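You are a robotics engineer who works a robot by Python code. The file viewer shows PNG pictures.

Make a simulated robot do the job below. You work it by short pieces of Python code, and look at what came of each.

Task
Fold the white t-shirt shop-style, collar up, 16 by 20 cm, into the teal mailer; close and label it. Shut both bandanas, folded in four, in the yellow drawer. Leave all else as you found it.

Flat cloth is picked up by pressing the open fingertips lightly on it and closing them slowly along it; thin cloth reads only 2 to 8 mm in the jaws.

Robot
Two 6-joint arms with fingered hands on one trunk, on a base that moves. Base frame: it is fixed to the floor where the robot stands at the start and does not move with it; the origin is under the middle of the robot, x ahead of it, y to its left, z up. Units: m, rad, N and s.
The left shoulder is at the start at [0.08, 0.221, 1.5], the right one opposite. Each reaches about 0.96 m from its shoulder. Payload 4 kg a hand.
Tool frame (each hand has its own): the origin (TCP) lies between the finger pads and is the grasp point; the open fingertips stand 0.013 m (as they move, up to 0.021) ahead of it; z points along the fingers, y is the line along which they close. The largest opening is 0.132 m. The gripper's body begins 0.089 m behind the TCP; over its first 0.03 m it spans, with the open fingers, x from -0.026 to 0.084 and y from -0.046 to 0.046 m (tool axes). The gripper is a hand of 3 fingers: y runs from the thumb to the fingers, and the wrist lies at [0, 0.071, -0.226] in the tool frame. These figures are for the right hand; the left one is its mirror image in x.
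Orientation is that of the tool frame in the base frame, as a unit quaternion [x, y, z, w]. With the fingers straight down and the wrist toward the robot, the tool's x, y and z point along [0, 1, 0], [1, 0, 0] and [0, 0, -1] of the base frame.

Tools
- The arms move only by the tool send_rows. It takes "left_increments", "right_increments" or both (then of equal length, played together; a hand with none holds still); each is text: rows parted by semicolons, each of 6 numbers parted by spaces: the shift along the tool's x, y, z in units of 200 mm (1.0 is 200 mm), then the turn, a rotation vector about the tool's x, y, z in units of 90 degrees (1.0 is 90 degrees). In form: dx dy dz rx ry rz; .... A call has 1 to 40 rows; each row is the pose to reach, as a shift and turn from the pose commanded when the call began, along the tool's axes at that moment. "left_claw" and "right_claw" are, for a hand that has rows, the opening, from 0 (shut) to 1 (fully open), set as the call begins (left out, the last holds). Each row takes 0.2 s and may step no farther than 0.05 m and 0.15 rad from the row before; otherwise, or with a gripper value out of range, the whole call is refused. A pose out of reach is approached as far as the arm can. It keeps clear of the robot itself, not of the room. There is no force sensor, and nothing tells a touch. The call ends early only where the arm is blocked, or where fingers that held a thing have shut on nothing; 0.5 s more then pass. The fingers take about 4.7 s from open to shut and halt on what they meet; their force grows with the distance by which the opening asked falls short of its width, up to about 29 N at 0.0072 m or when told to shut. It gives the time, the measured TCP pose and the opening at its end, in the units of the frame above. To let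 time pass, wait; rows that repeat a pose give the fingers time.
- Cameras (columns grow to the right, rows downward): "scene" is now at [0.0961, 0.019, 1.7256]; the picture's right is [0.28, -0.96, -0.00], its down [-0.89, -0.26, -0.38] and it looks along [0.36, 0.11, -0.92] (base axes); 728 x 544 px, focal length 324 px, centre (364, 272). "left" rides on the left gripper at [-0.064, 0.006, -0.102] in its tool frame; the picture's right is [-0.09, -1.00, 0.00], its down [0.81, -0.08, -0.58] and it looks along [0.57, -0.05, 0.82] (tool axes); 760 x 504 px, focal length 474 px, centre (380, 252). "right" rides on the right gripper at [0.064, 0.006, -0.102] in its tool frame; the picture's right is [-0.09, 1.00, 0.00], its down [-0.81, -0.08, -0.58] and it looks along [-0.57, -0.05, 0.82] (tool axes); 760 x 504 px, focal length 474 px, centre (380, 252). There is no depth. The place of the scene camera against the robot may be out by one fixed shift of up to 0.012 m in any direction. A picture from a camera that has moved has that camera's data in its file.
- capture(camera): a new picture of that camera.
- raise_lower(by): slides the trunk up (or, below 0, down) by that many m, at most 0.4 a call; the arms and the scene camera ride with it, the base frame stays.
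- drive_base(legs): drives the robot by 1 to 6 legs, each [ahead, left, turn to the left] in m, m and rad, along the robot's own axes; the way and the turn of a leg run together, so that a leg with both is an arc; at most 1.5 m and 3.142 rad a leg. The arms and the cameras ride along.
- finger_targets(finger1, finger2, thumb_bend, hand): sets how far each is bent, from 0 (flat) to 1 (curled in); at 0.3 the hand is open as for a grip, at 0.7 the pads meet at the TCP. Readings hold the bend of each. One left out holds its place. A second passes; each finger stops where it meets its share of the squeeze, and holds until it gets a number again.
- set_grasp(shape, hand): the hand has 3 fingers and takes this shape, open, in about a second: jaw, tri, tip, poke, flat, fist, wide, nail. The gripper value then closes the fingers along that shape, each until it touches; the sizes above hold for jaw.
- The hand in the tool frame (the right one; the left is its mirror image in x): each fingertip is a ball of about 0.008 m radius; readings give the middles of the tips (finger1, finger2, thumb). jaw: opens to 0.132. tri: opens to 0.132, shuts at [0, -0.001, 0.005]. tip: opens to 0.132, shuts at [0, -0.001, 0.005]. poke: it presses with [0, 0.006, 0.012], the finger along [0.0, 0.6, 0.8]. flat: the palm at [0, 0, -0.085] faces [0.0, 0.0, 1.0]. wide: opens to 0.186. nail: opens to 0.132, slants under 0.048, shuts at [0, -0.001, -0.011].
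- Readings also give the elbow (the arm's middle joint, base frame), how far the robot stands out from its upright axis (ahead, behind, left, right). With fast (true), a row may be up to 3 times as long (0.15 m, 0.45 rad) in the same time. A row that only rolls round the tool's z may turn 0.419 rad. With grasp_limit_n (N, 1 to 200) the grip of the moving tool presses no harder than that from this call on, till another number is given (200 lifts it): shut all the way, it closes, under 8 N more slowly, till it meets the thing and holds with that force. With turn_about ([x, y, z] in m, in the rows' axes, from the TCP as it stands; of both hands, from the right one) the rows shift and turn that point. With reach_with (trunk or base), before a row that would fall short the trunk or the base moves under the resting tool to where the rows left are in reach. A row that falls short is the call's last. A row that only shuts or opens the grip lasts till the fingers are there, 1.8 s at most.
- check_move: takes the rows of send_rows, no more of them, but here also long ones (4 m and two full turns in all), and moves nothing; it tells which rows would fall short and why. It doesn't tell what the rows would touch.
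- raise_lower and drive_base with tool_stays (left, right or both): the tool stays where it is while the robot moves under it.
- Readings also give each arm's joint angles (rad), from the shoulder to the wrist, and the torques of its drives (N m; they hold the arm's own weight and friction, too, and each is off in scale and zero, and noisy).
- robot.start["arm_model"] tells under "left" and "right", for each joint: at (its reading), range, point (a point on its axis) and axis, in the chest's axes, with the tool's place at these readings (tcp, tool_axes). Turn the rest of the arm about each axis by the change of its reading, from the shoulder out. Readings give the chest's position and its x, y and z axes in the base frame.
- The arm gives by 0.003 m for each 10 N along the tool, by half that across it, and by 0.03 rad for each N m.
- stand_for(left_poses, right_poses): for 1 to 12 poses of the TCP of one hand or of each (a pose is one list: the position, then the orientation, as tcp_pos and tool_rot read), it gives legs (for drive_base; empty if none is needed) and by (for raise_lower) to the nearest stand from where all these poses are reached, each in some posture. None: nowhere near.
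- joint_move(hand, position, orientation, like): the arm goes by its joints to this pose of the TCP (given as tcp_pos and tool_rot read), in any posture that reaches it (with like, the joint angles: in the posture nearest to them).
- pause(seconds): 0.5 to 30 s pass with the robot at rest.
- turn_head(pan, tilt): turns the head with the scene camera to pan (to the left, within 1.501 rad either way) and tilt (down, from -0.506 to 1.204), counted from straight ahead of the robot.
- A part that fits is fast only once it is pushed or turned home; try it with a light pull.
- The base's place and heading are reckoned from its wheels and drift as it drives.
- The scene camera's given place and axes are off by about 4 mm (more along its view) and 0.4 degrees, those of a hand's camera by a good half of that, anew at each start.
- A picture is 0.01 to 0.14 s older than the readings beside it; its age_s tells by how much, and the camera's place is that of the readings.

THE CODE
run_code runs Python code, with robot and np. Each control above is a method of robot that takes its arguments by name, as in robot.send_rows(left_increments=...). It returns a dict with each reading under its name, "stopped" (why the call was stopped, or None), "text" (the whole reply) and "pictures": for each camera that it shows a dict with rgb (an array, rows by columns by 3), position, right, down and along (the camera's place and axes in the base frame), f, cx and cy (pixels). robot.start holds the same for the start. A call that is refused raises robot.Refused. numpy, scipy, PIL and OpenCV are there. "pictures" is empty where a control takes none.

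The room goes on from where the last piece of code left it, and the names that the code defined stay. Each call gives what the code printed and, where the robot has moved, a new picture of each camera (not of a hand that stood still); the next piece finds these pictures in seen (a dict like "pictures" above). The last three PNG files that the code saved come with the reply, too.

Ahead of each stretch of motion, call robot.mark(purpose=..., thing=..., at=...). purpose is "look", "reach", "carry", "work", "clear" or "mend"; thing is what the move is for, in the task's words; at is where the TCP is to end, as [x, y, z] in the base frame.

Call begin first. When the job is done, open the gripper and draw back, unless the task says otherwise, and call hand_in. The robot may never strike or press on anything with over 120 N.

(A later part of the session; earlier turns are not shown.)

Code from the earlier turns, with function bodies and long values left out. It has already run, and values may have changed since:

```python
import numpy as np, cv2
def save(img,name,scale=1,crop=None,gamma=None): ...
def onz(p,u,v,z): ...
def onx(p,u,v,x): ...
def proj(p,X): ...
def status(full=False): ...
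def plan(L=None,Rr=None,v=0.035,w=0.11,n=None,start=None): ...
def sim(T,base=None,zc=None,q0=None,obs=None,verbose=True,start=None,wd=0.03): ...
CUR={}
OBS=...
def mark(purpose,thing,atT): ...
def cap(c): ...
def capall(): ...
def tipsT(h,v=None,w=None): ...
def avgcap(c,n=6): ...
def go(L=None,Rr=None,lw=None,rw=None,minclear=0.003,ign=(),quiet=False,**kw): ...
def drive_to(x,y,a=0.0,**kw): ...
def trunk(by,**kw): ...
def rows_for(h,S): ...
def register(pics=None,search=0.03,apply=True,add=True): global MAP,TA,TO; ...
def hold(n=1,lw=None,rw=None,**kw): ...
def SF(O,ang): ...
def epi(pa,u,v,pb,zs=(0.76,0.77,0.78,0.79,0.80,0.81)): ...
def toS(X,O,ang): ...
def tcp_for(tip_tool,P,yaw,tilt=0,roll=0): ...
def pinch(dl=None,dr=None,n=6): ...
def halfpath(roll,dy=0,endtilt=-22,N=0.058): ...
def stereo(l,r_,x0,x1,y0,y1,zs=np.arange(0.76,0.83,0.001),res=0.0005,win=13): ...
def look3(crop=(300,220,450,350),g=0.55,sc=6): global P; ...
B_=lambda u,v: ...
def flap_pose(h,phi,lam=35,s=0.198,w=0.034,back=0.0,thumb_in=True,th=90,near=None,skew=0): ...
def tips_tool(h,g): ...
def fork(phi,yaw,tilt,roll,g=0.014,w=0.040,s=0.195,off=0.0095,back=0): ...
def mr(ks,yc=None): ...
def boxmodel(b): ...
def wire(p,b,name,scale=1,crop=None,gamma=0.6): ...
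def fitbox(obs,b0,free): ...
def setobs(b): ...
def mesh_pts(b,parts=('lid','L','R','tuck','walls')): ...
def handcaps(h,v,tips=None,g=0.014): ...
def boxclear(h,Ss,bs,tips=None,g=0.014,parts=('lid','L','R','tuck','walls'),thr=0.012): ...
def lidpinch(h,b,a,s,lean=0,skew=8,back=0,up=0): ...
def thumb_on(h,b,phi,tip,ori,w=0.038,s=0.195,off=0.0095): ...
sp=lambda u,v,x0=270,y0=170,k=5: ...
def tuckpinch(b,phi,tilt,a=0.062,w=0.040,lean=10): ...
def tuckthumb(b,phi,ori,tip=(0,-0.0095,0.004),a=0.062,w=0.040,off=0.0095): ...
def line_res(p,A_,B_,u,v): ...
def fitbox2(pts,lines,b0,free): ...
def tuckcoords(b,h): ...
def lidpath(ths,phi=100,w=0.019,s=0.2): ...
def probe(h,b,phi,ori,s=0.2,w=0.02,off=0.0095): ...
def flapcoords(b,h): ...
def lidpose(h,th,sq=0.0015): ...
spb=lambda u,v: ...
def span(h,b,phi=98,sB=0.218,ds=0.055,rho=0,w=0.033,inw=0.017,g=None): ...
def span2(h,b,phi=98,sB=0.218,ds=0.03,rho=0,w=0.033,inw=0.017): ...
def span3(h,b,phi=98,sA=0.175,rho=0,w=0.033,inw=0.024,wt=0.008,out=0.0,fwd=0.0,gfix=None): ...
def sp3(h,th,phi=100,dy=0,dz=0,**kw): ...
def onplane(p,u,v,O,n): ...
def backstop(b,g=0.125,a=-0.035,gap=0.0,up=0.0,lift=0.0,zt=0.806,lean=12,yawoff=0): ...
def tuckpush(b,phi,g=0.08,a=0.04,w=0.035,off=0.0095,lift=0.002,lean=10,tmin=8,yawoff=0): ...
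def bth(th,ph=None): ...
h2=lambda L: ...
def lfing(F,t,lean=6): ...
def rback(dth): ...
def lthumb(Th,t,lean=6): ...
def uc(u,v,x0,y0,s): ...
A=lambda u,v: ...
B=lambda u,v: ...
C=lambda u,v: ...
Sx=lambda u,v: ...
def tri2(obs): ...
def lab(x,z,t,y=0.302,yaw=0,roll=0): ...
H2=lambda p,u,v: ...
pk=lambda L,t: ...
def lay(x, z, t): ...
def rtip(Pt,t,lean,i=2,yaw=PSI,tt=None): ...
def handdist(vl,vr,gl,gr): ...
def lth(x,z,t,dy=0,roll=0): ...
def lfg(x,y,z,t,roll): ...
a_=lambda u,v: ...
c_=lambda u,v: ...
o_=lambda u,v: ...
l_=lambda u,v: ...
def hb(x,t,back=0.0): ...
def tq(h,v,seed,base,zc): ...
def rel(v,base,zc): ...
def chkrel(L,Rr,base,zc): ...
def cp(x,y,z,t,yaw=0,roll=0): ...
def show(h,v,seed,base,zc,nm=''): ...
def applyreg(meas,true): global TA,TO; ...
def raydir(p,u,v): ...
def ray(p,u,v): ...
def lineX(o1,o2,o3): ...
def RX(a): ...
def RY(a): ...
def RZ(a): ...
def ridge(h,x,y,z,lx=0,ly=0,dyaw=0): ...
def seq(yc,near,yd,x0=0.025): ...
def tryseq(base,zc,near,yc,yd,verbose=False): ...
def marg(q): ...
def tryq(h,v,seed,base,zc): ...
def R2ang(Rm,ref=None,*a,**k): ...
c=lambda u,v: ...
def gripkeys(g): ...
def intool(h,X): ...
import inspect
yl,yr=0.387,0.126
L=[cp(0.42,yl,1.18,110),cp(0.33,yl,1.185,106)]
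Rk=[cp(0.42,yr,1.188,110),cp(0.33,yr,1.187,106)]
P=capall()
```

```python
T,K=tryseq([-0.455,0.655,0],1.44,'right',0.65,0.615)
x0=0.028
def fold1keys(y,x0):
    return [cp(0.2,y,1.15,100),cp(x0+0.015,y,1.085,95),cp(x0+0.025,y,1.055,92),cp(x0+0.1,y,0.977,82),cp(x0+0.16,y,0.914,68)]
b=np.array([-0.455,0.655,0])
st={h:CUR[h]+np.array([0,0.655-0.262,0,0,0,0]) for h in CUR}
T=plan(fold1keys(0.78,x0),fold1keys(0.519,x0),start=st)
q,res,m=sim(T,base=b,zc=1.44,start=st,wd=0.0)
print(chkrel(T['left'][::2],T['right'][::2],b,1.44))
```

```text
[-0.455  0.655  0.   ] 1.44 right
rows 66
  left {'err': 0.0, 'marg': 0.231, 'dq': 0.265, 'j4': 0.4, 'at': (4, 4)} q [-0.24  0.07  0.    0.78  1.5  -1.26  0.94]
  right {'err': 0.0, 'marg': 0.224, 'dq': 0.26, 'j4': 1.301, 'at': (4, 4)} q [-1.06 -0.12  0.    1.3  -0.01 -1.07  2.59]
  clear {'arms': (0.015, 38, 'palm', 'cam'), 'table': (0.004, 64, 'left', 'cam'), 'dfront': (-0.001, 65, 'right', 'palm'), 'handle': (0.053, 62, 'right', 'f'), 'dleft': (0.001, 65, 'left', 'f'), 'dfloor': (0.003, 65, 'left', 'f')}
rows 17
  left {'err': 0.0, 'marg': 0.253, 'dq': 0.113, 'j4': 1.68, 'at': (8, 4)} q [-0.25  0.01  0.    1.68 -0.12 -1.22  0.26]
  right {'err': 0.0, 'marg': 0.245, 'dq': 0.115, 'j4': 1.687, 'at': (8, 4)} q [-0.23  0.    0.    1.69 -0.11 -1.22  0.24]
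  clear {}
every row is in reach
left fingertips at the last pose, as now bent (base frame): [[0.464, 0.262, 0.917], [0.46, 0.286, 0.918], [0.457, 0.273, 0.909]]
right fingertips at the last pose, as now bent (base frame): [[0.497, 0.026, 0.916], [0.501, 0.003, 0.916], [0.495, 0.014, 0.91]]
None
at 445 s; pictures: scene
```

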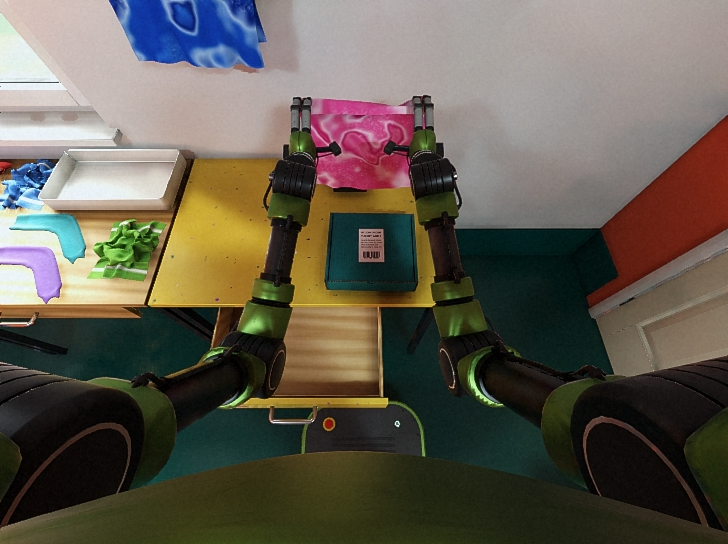

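```python
mark('carry','pink bandana',[0.04,0.65,1.085])
drive_to(-0.457,0.655,0.0)
status()
print(CUR)
yl,yr=0.781,0.519
L=[cp(0.2,yl,1.15,100),cp(0.075,yl,1.10,96),cp(x0+0.005,yl,1.08,95)]
Rk=[cp(0.2,yr,1.15,100),cp(0.075,yr,1.10,96),cp(x0+0.005,yr,1.08,95)]
go(L,Rk,n=[5,5,4])
```

```text
left T [0.3196 0.7943 1.1835] [ -1.5 105.9  -1.4] err mm [0. 0. 0.] w 0.0 bend [0.71, 0.71, 0.7]
right T [0.3204 0.5318 1.1858] [ -1.9 106.2  -1.8] err mm [0. 0. 0.] w 0.0 bend [0.72, 0.71, 0.7]
t 448.4 base T [-0.4553  0.6657] 0.0037 chest z 1.4394
left T [0.3196 0.7943 1.1835] [ -1.5 105.9  -1.4] err mm [0. 0. 0.] w 0.0 bend [0.71, 0.71, 0.7]
right T [0.3204 0.5318 1.1858] [ -1.9 106.2  -1.8] err mm [0. 0. 0.] w 0.0 bend [0.72, 0.71, 0.7]
t 448.4 base T [-0.4553  0.6657] 0.0037 chest z 1.4394
{'left': array([  0.3196,   0.7943,   1.1835,  -1.538 , 105.8623,  -1.4336]), 'right': array([  0.3204,   0.5318,   1.1858,  -1.8997, 106.204 ,  -1.8194])}
rows 14
  left {'err': 0.0, 'marg': 0.275, 'dq': 0.082, 'j4': 1.759, 'at': (13, 4)} q [-0.55 -0.48  0.    2.29 -0.53 -1.    0.65]
  right {'err': 0.0, 'marg': 0.248, 'dq': 0.087, 'j4': 1.771, 'at': (13, 4)} q [-0.41 -0.53  0.    2.32 -0.43 -0.92  0.52]
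  clear {}
left T [0.0284 0.7799 1.0791] [ 1.3 95.   1.4] err mm [ 0.4 -1.1 -0.5] w 0.0 bend [0.71, 0.71, 0.7]
right T [0.028  0.5193 1.0783] [-0.8 95.  -0.5] err mm [-0.   0.3 -1.3] w 0.0 bend [0.72, 0.71, 0.7]
t 453.3 base T [-0.4553  0.6657] 0.0037 chest z 1.4394
at 454 s; pictures: scene, right, left
```

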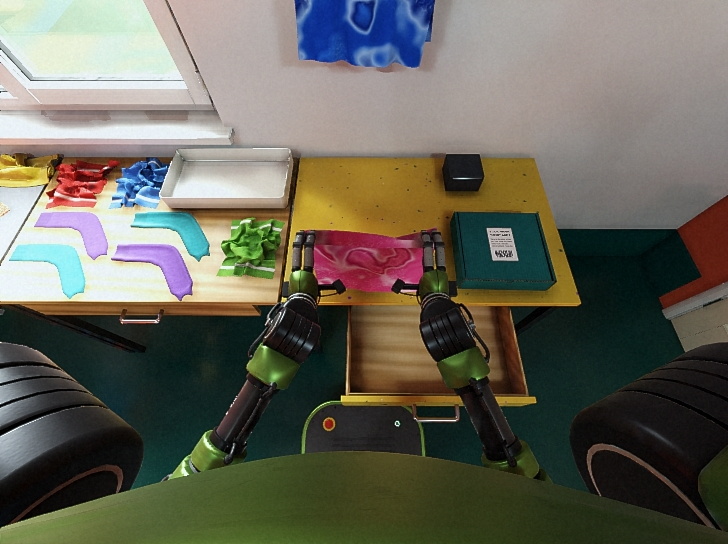

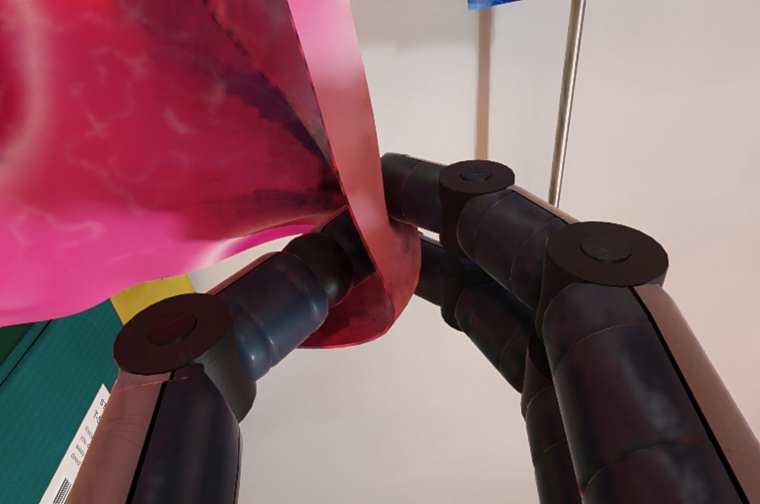

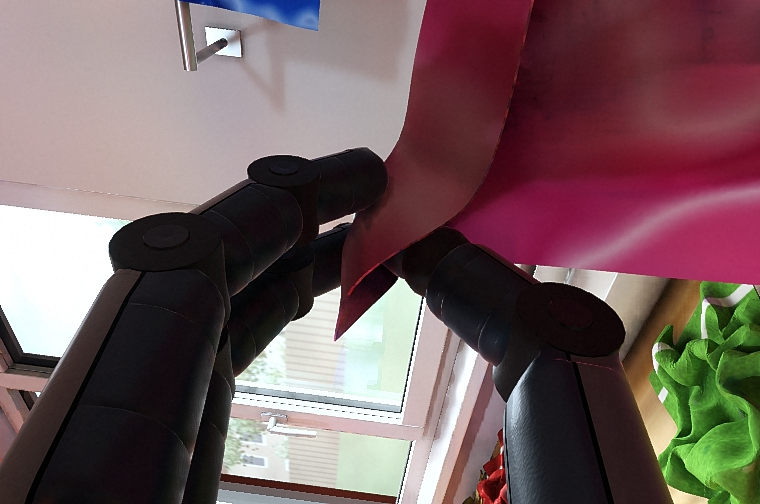

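```python
P=capall(); p=P['scene']
save(p['rgb'],'s.png',6,(270,210,470,330))
print([np.round(proj(p,X)[:2],1) for X in([0,0,0.76],[0.6,0,0.76],[0.6,0.905,0.76],[0,0.905,0.76],[0,0.65,0.76])])
im=p['rgb'].astype(int)
for u in(350,360,370,380,390):
    col=im[250:305,u]; pink=(col[:,0]-col[:,1]>45)&(col[:,2]>col[:,1])
    vb=250+np.where(pink)[0].max()+0.5
    print(u,vb,np.round(onx(p,u,vb,0.042),3),np.round(onz(p,u,vb,0.76),3))
register(search=0.008,apply=False,add=False)
```

```text
[array([584. , 303.1]), array([535. , 157.1]), array([299.1, 157.9]), array([281.8, 304.4]), array([367.1, 304. ])]
350 287.5 [0.042 0.701 0.787] [0.054 0.702 0.76 ]
360 289.5 [0.042 0.671 0.772] [0.048 0.671 0.76 ]
370 290.5 [0.042 0.641 0.765] [0.044 0.641 0.76 ]
380 290.5 [0.042 0.61  0.764] [0.044 0.61  0.76 ]
390 291.5 [0.042 0.579 0.757] [0.04 0.58 0.76]
register: 7 of 9 spots, shift mm [ 1.5 -3.8] deg 0.09 rms mm 0.7
at 455 s; pictures: s.png
```

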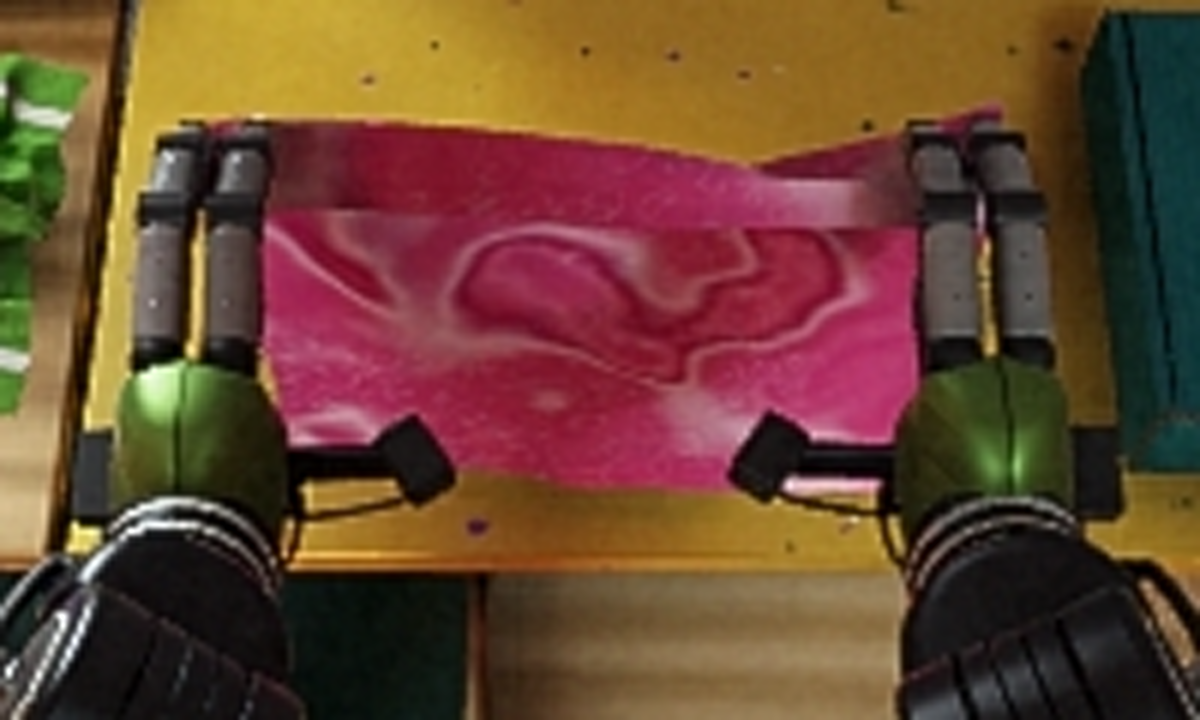

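```python
def layk(y): return [cp(0.042,y,1.062,94),cp(0.072,y,1.04,91),cp(0.132,y,0.982,82),cp(0.192,y,0.92,69)]
mark('work','pink bandana',[0.19,0.65,0.92])
go(layk(yl),layk(yr),n=[2,2,4,5])
P=capall(); p=P['scene']
save(p['rgb'],'s.png',5,(270,180,470,330))
```

```text
rows 13
  left {'err': 0.0, 'marg': 0.296, 'dq': 0.063, 'j4': 1.675, 'at': (0, 4)} q [-0.28  0.02  0.    1.67 -0.14 -1.21  0.29]
  right {'err': 0.0, 'marg': 0.27, 'dq': 0.063, 'j4': 1.701, 'at': (0, 4)} q [-0.19 -0.    0.    1.7  -0.1  -1.21  0.21]
  clear {}
left T [0.1886 0.78   0.921 ] [-0.5 69.  -0.4] err mm [ 1.3 -1.  -0.8] w 0.0 bend [0.71, 0.71, 0.7]
right T [0.1883 0.5192 0.9213] [-0.6 69.1 -0.4] err mm [ 1.   0.2 -0.5] w 0.0 bend [0.72, 0.71, 0.7]
t 458.0 base T [-0.4553  0.6657] 0.0037 chest z 1.4394
at 458 s; pictures: scene, right, left, s.png
```

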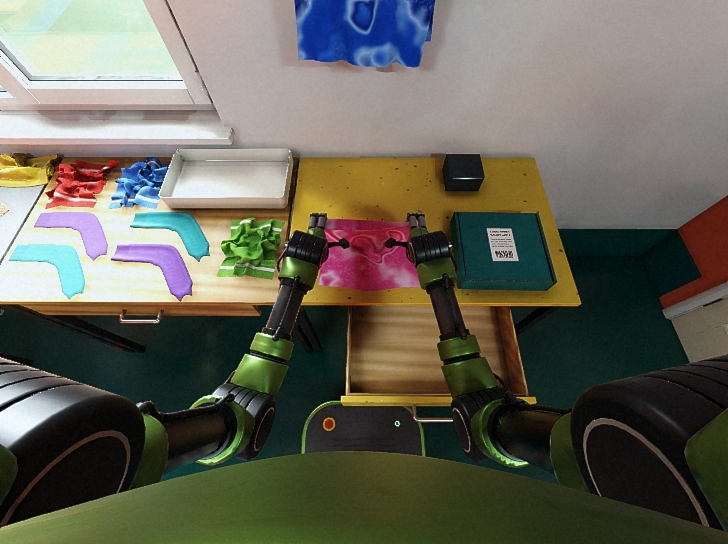

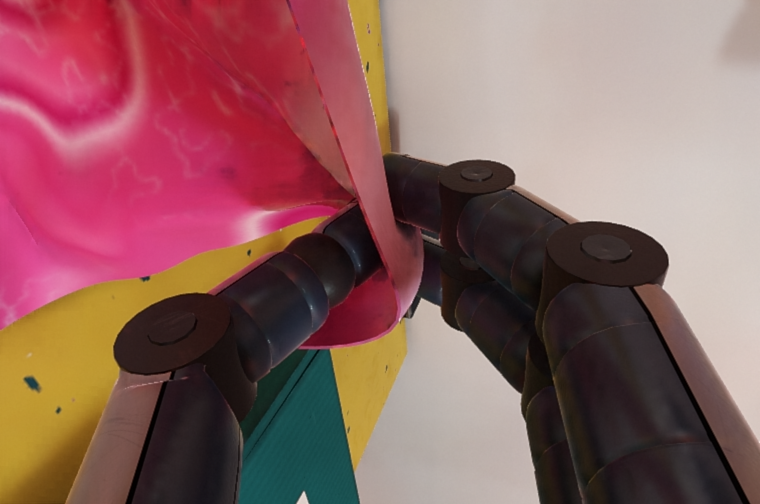

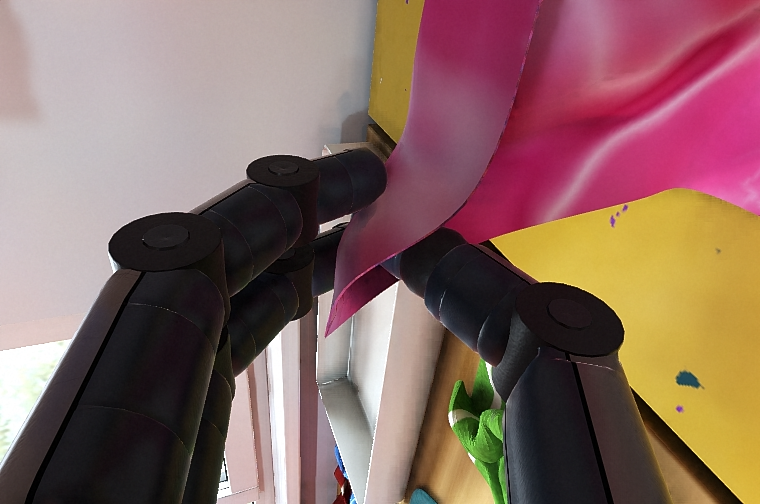

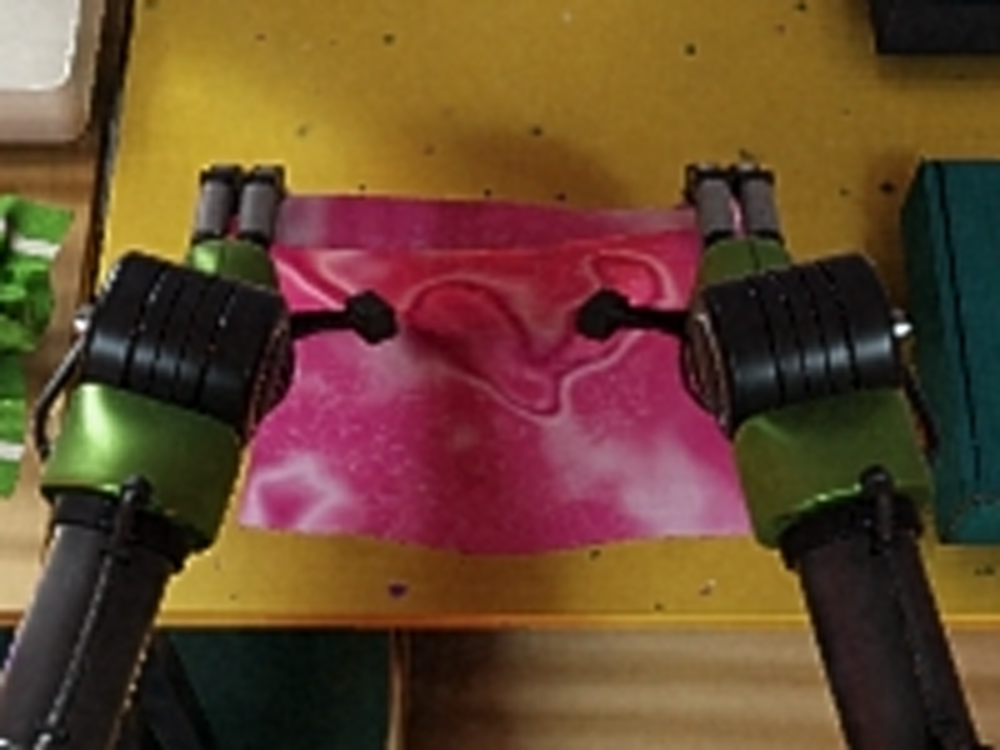

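```python
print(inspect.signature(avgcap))
p=avgcap('scene',6)
save(p['rgb'],'s.png',8,(305,215,435,310))
for uv in[(240,525),(330,528),(420,540),(500,553),(580,543),(660,535),(750,533)]:
    print(np.round(onz(p,*uc(*uv,270,180,5),0.762),3))
save(P['left']['rgb'],'l.png',2)
save(P['right']['rgb'],'r.png',2)
```

```text
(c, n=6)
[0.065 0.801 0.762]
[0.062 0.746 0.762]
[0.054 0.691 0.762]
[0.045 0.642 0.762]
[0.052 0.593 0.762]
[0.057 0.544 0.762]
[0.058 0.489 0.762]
at 458 s; pictures: s.png, l.png, r.png
```

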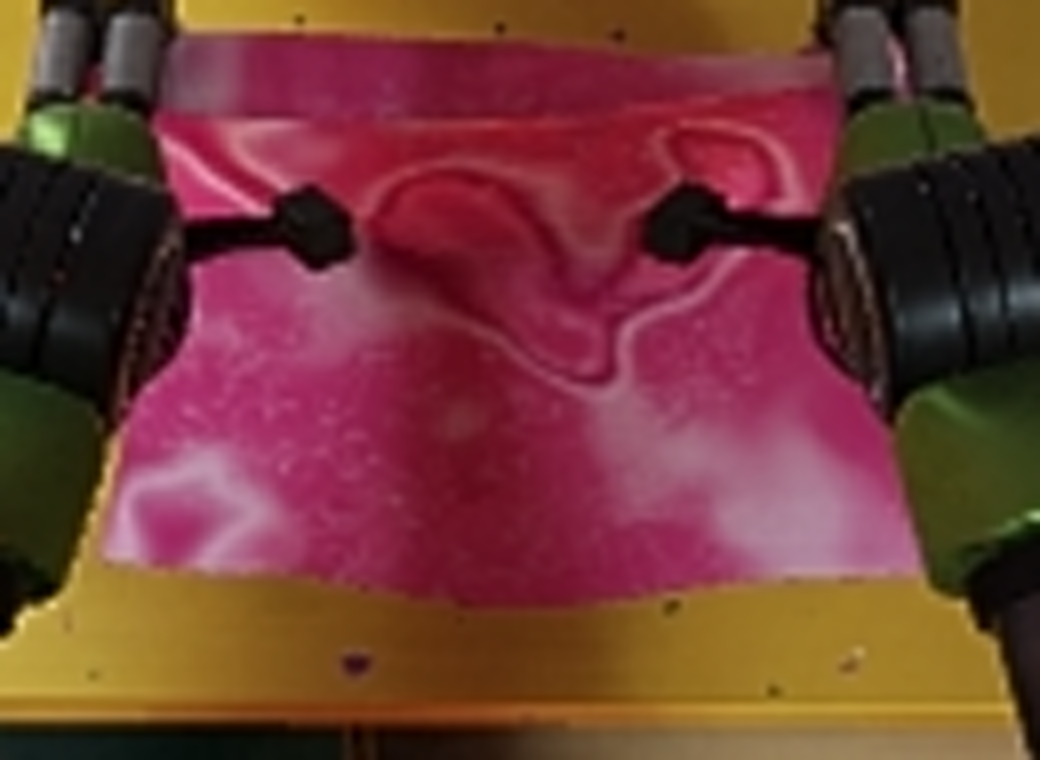

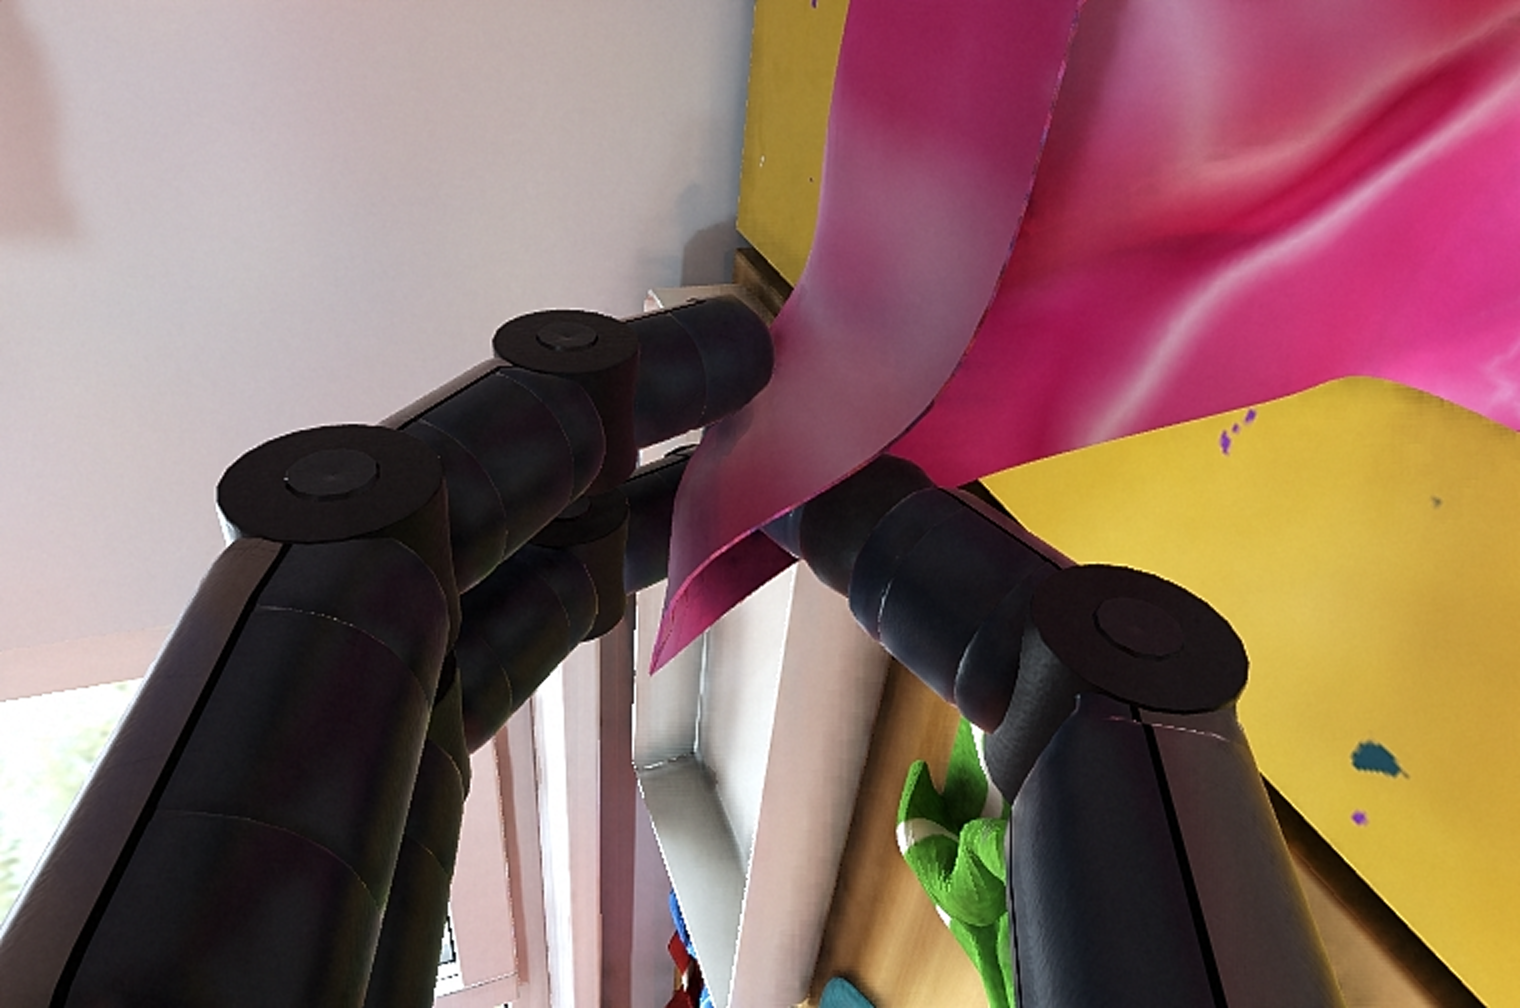

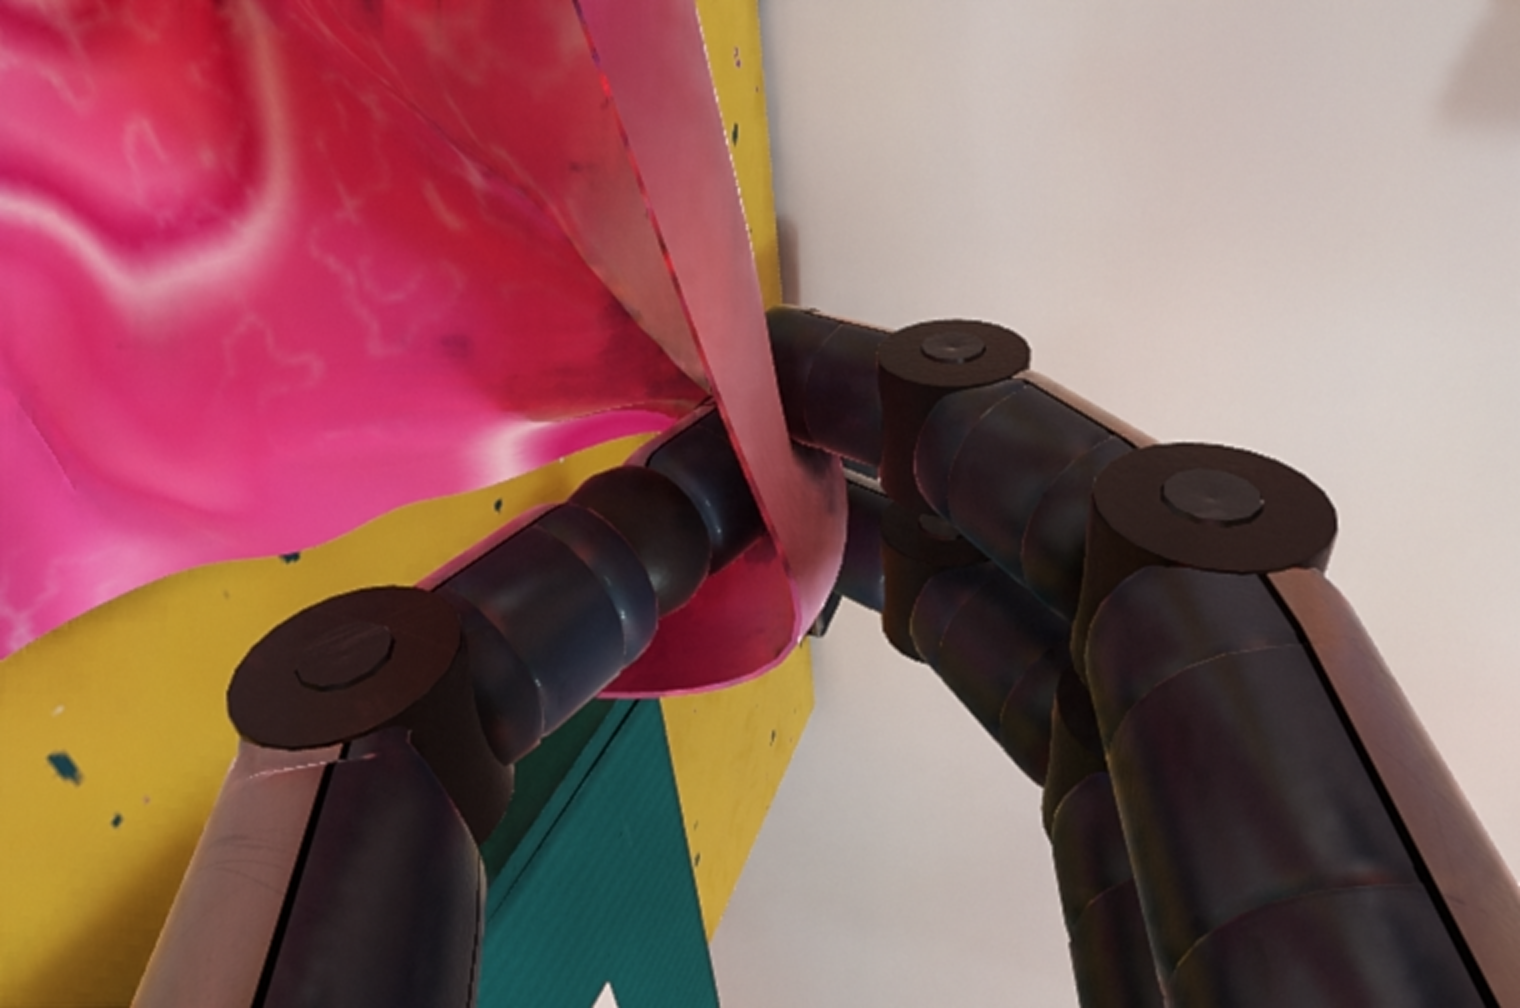

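```python
yl,yr=0.778,0.516
def backk(y,xe): return [cp(xe+0.143,y,0.895,65),cp(xe+0.108,y,0.85,59),cp(xe+0.06,y,0.808,53),cp(xe+0.03,y,0.789,50)]
mark('work','pink bandana',[0.09,0.647,0.79])
go(backk(yl,0.064),backk(yr,0.059),n=[2,3,3,3])
P=capall(); p=avgcap('scene',4)
save(p['rgb'],'s.png',6,(285,205,455,320))
save(P['left']['rgb'],'l.png',2)
save(P['right']['rgb'],'r.png',2)
```

```text
rows 11
  left {'err': 0.0, 'marg': 0.691, 'dq': 0.063, 'j4': 1.522, 'at': (10, 6)} q [-0.31 -0.06  0.    1.54 -0.05 -1.32  0.32]
  right {'err': 0.0, 'marg': 0.693, 'dq': 0.054, 'j4': 1.567, 'at': (10, 6)} q [-0.21 -0.1   0.    1.58 -0.04 -1.31  0.22]
  clear {'table': (0.063, 10, 'left', 'palm')}
left T [0.0912 0.7771 0.7915] [-0.4 49.9 -0.2] err mm [ 1.  -0.9 -0.7] w 0.0 bend [0.71, 0.71, 0.7]
right T [0.0859 0.5163 0.7914] [-0.1 50.2 -0. ] err mm [ 0.8  0.3 -0.8] w 0.0 bend [0.72, 0.71, 0.7]
t 461.0 base T [-0.4553  0.6657] 0.0037 chest z 1.4394
at 461 s; pictures: scene, right, left, s.png, l.png, r.png
```

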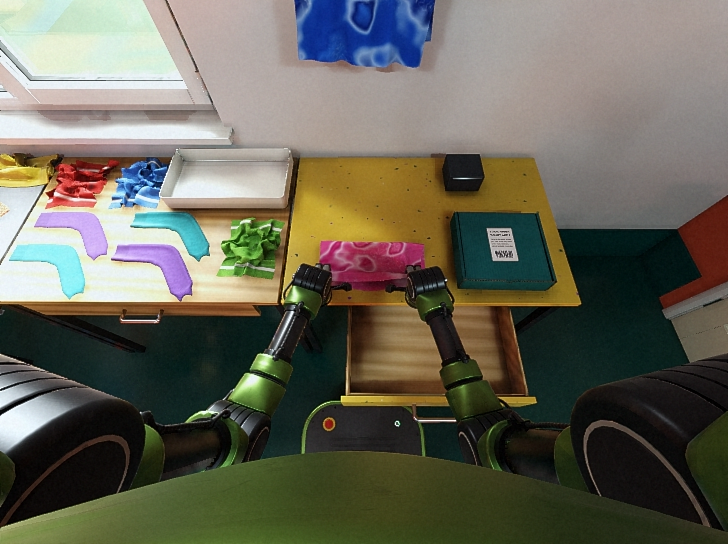

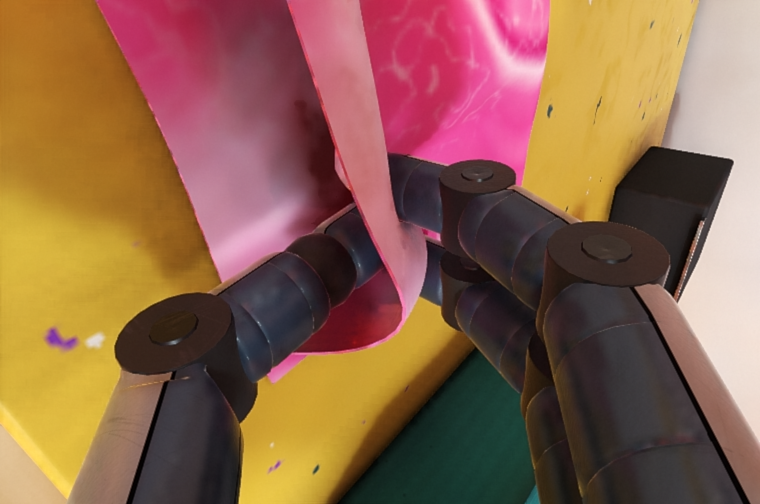

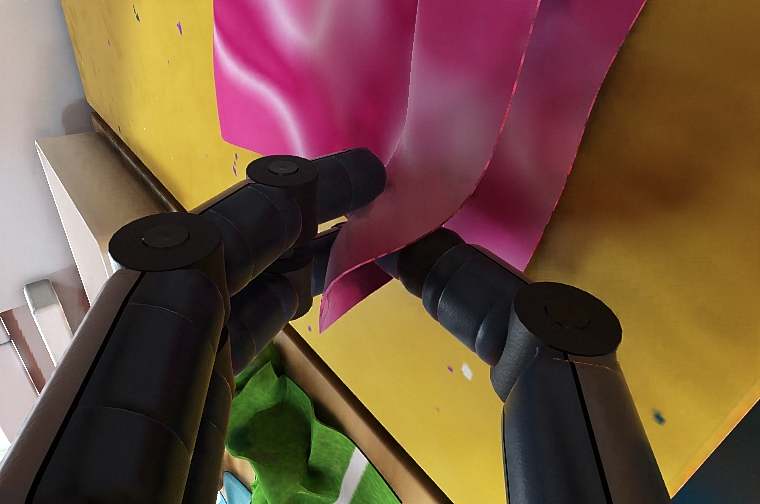

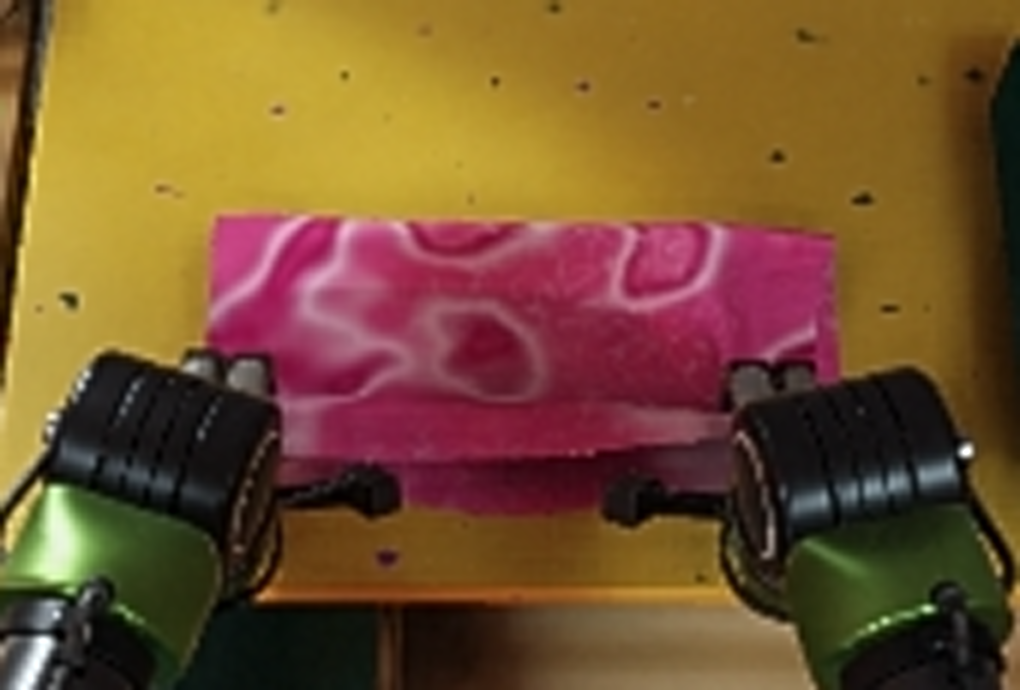

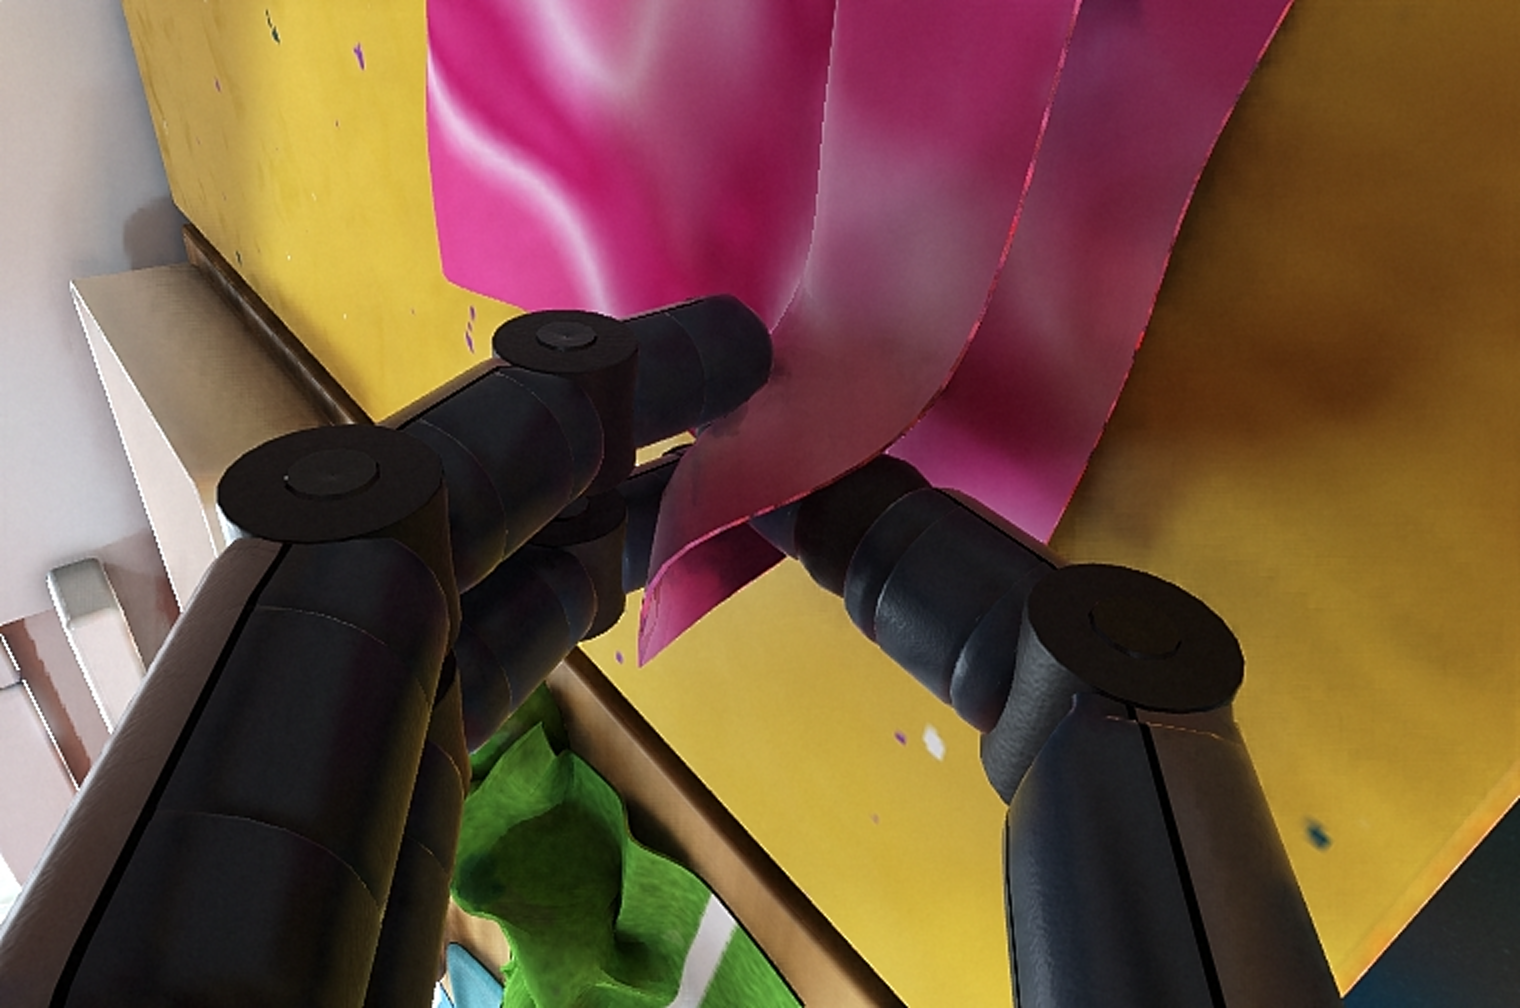

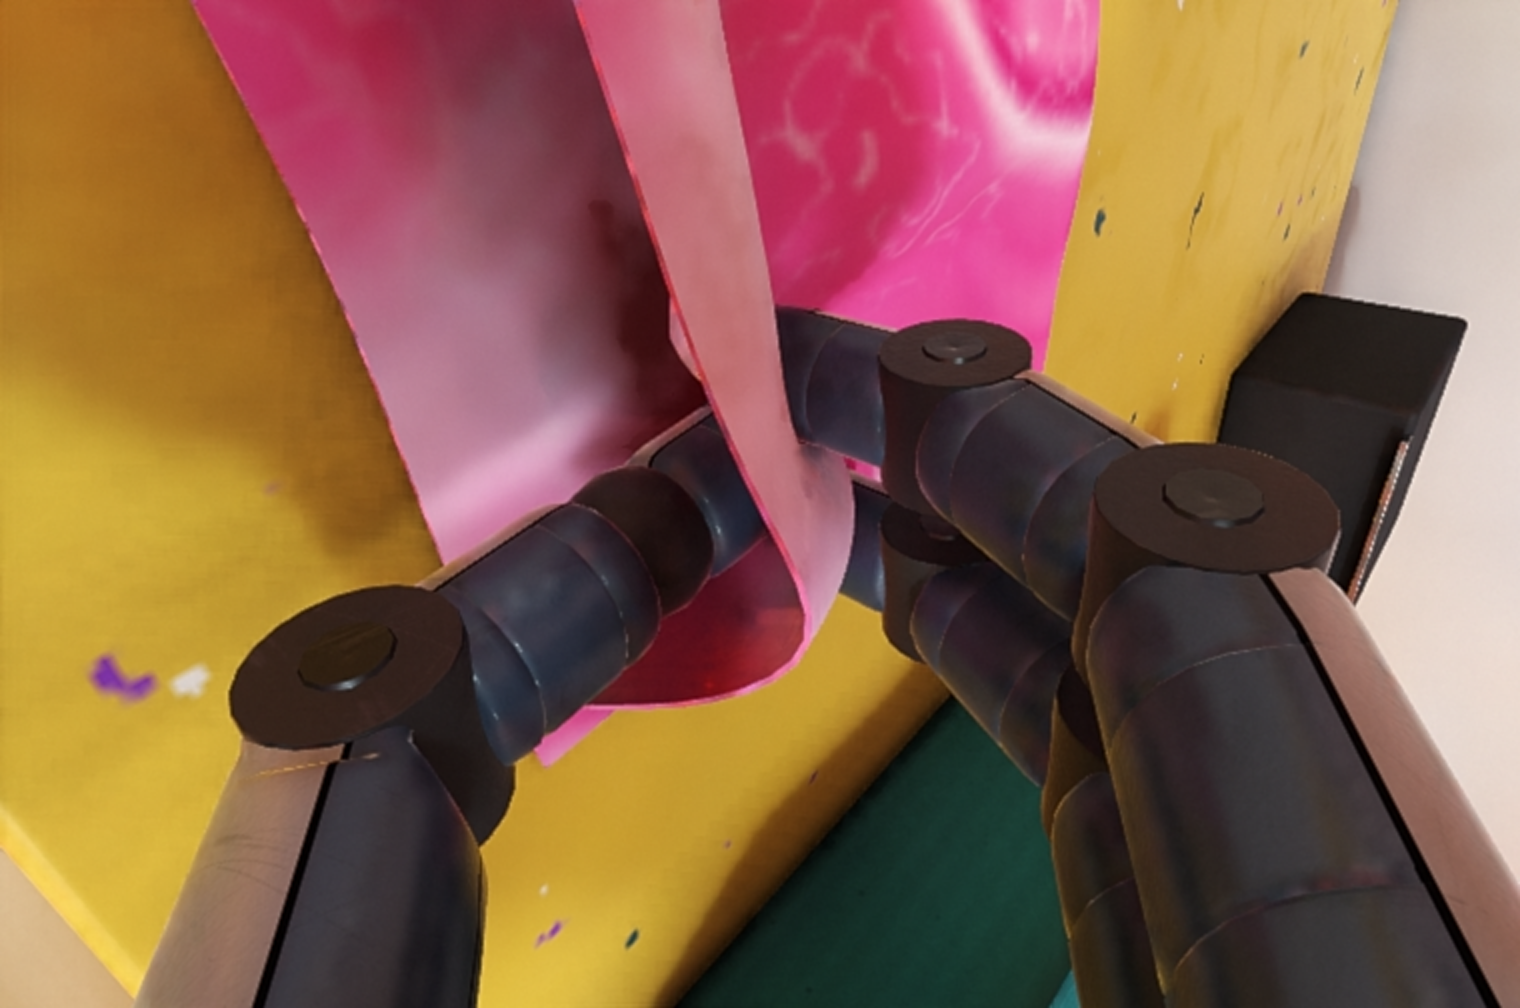

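```python
pl,pr=P['left'],P['right']
def h2(u,v): return ((u+0.5)/2-0.5,(v+0.5)/2-0.5)
print('fold',[np.round(onz(p,*uc(*uv,285,205,6),0.768),3) for uv in[(217,215),(520,221),(836,235)]])
print('L low',[np.round(onz(pl,*h2(*uv),0.762),3) for uv in[(1050,540),(1140,350),(1200,170),(1290,0)]])
print('R low',[np.round(onz(pr,*h2(*uv),0.762),3) for uv in[(545,765),(610,712),(440,560),(380,400),(300,220),(195,0)]])
print('L fold',[np.round(onz(pl,*h2(*uv),0.768),3) for uv in[(445,275),(428,100)]],'R fold',[np.round(onz(pr,*h2(*uv),0.768),3) for uv in[(1047,370),(1100,50)]])
# hem: curve matching
def curvematch(pa,ca,pb,cb):
    out=[]
    cb=np.array(cb,float); t=np.linspace(0,len(cb)-1,200); cbi=np.c_[np.interp(t,range(len(cb)),cb[:,0]),np.interp(t,range(len(cb)),cb[:,1])]
    for a in ca:
        best=None
        for b in cbi:
            X,e=tri2([(pa,*a),(pb,*b)]); s=np.abs(e).sum()
            if best is None or s<best[0]: best=(s,X)
        out.append((round(best[0],1),np.round(best[1],3)))
    return out
hs=[uc(*uv,285,205,6) for uv in[(280,450),(340,459),(500,460),(600,455),(700,445),(725,438)]]
print(curvematch(pl,[h2(1078,0),h2(1030,190),h2(980,320)],p,hs))
print(curvematch(pr,[h2(578,0),h2(640,190),h2(680,320)],p,hs))
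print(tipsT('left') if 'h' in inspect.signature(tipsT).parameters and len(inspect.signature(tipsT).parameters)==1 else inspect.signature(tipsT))
```

```text
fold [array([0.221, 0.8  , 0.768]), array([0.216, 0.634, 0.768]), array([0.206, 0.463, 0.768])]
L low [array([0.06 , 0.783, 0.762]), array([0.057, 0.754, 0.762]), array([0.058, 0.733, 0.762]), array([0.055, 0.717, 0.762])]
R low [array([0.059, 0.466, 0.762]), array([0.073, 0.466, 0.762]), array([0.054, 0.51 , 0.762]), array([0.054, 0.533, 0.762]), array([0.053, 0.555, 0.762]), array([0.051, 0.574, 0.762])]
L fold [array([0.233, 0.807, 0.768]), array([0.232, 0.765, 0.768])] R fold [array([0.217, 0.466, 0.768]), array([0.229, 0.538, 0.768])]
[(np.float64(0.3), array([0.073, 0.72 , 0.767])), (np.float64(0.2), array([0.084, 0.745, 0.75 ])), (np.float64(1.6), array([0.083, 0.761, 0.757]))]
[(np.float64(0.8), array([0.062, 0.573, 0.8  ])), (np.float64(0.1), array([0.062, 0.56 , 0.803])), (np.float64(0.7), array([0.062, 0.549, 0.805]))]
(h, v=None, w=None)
at 461 s; pictures: none, as the robot has not moved
```

```python
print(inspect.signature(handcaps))
v=cp(0.084,0.775,0.788,50)
for wd in(0.0,0.016):
    print(wd,[(n,round(min(a[2],b[2])-r,4)) for n,a,b,r in handcaps('left',v,None,wd)])
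mark('work','pink bandana',[0.08,0.643,0.79])
go([cp(0.085,0.775,0.788,50)],[cp(0.079,0.511,0.788,50)],n=[2],quiet=True)
mark('clear','pink bandana',[0.02,0.643,0.80])
hold(4,0.016,0.016)
go([cp(0.05,0.781,0.789,50),cp(0.015,0.783,0.80,49)],[cp(0.044,0.505,0.789,50),cp(0.01,0.503,0.80,49)],n=[4,2],quiet=True)
P=capall(); p=avgcap('scene',4)
save(p['rgb'],'s.png',6,(285,205,455,320))
```

```text
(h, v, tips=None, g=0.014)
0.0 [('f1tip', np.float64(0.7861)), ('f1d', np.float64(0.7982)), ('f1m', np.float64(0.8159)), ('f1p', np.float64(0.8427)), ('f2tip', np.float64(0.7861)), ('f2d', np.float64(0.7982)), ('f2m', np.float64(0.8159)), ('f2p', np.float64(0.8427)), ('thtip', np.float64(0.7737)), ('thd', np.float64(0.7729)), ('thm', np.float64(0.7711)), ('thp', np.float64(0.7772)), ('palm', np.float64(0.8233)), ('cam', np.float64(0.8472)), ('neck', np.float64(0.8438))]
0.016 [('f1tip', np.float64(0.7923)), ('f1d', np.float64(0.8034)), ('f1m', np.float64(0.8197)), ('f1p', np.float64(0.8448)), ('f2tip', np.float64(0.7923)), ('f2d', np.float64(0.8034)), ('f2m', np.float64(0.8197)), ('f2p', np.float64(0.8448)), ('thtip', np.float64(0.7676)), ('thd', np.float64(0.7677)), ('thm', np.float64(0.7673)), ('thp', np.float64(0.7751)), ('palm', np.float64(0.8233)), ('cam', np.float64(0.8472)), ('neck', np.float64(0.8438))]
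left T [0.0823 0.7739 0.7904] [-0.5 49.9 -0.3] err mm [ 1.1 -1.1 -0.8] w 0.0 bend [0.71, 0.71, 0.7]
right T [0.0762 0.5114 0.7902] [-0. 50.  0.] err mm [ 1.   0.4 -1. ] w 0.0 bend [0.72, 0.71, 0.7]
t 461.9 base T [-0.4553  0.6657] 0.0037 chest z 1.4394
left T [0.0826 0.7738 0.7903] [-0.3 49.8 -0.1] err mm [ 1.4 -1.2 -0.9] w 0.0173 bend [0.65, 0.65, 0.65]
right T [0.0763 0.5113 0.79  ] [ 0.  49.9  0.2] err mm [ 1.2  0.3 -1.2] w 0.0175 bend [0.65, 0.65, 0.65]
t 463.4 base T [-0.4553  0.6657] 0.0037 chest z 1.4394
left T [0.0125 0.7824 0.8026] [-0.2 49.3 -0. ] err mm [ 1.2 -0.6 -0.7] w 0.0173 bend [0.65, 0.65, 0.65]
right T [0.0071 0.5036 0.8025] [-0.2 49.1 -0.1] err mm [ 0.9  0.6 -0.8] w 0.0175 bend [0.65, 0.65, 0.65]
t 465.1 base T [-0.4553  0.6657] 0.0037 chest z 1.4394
at 465 s; pictures: scene, right, left, s.png
```

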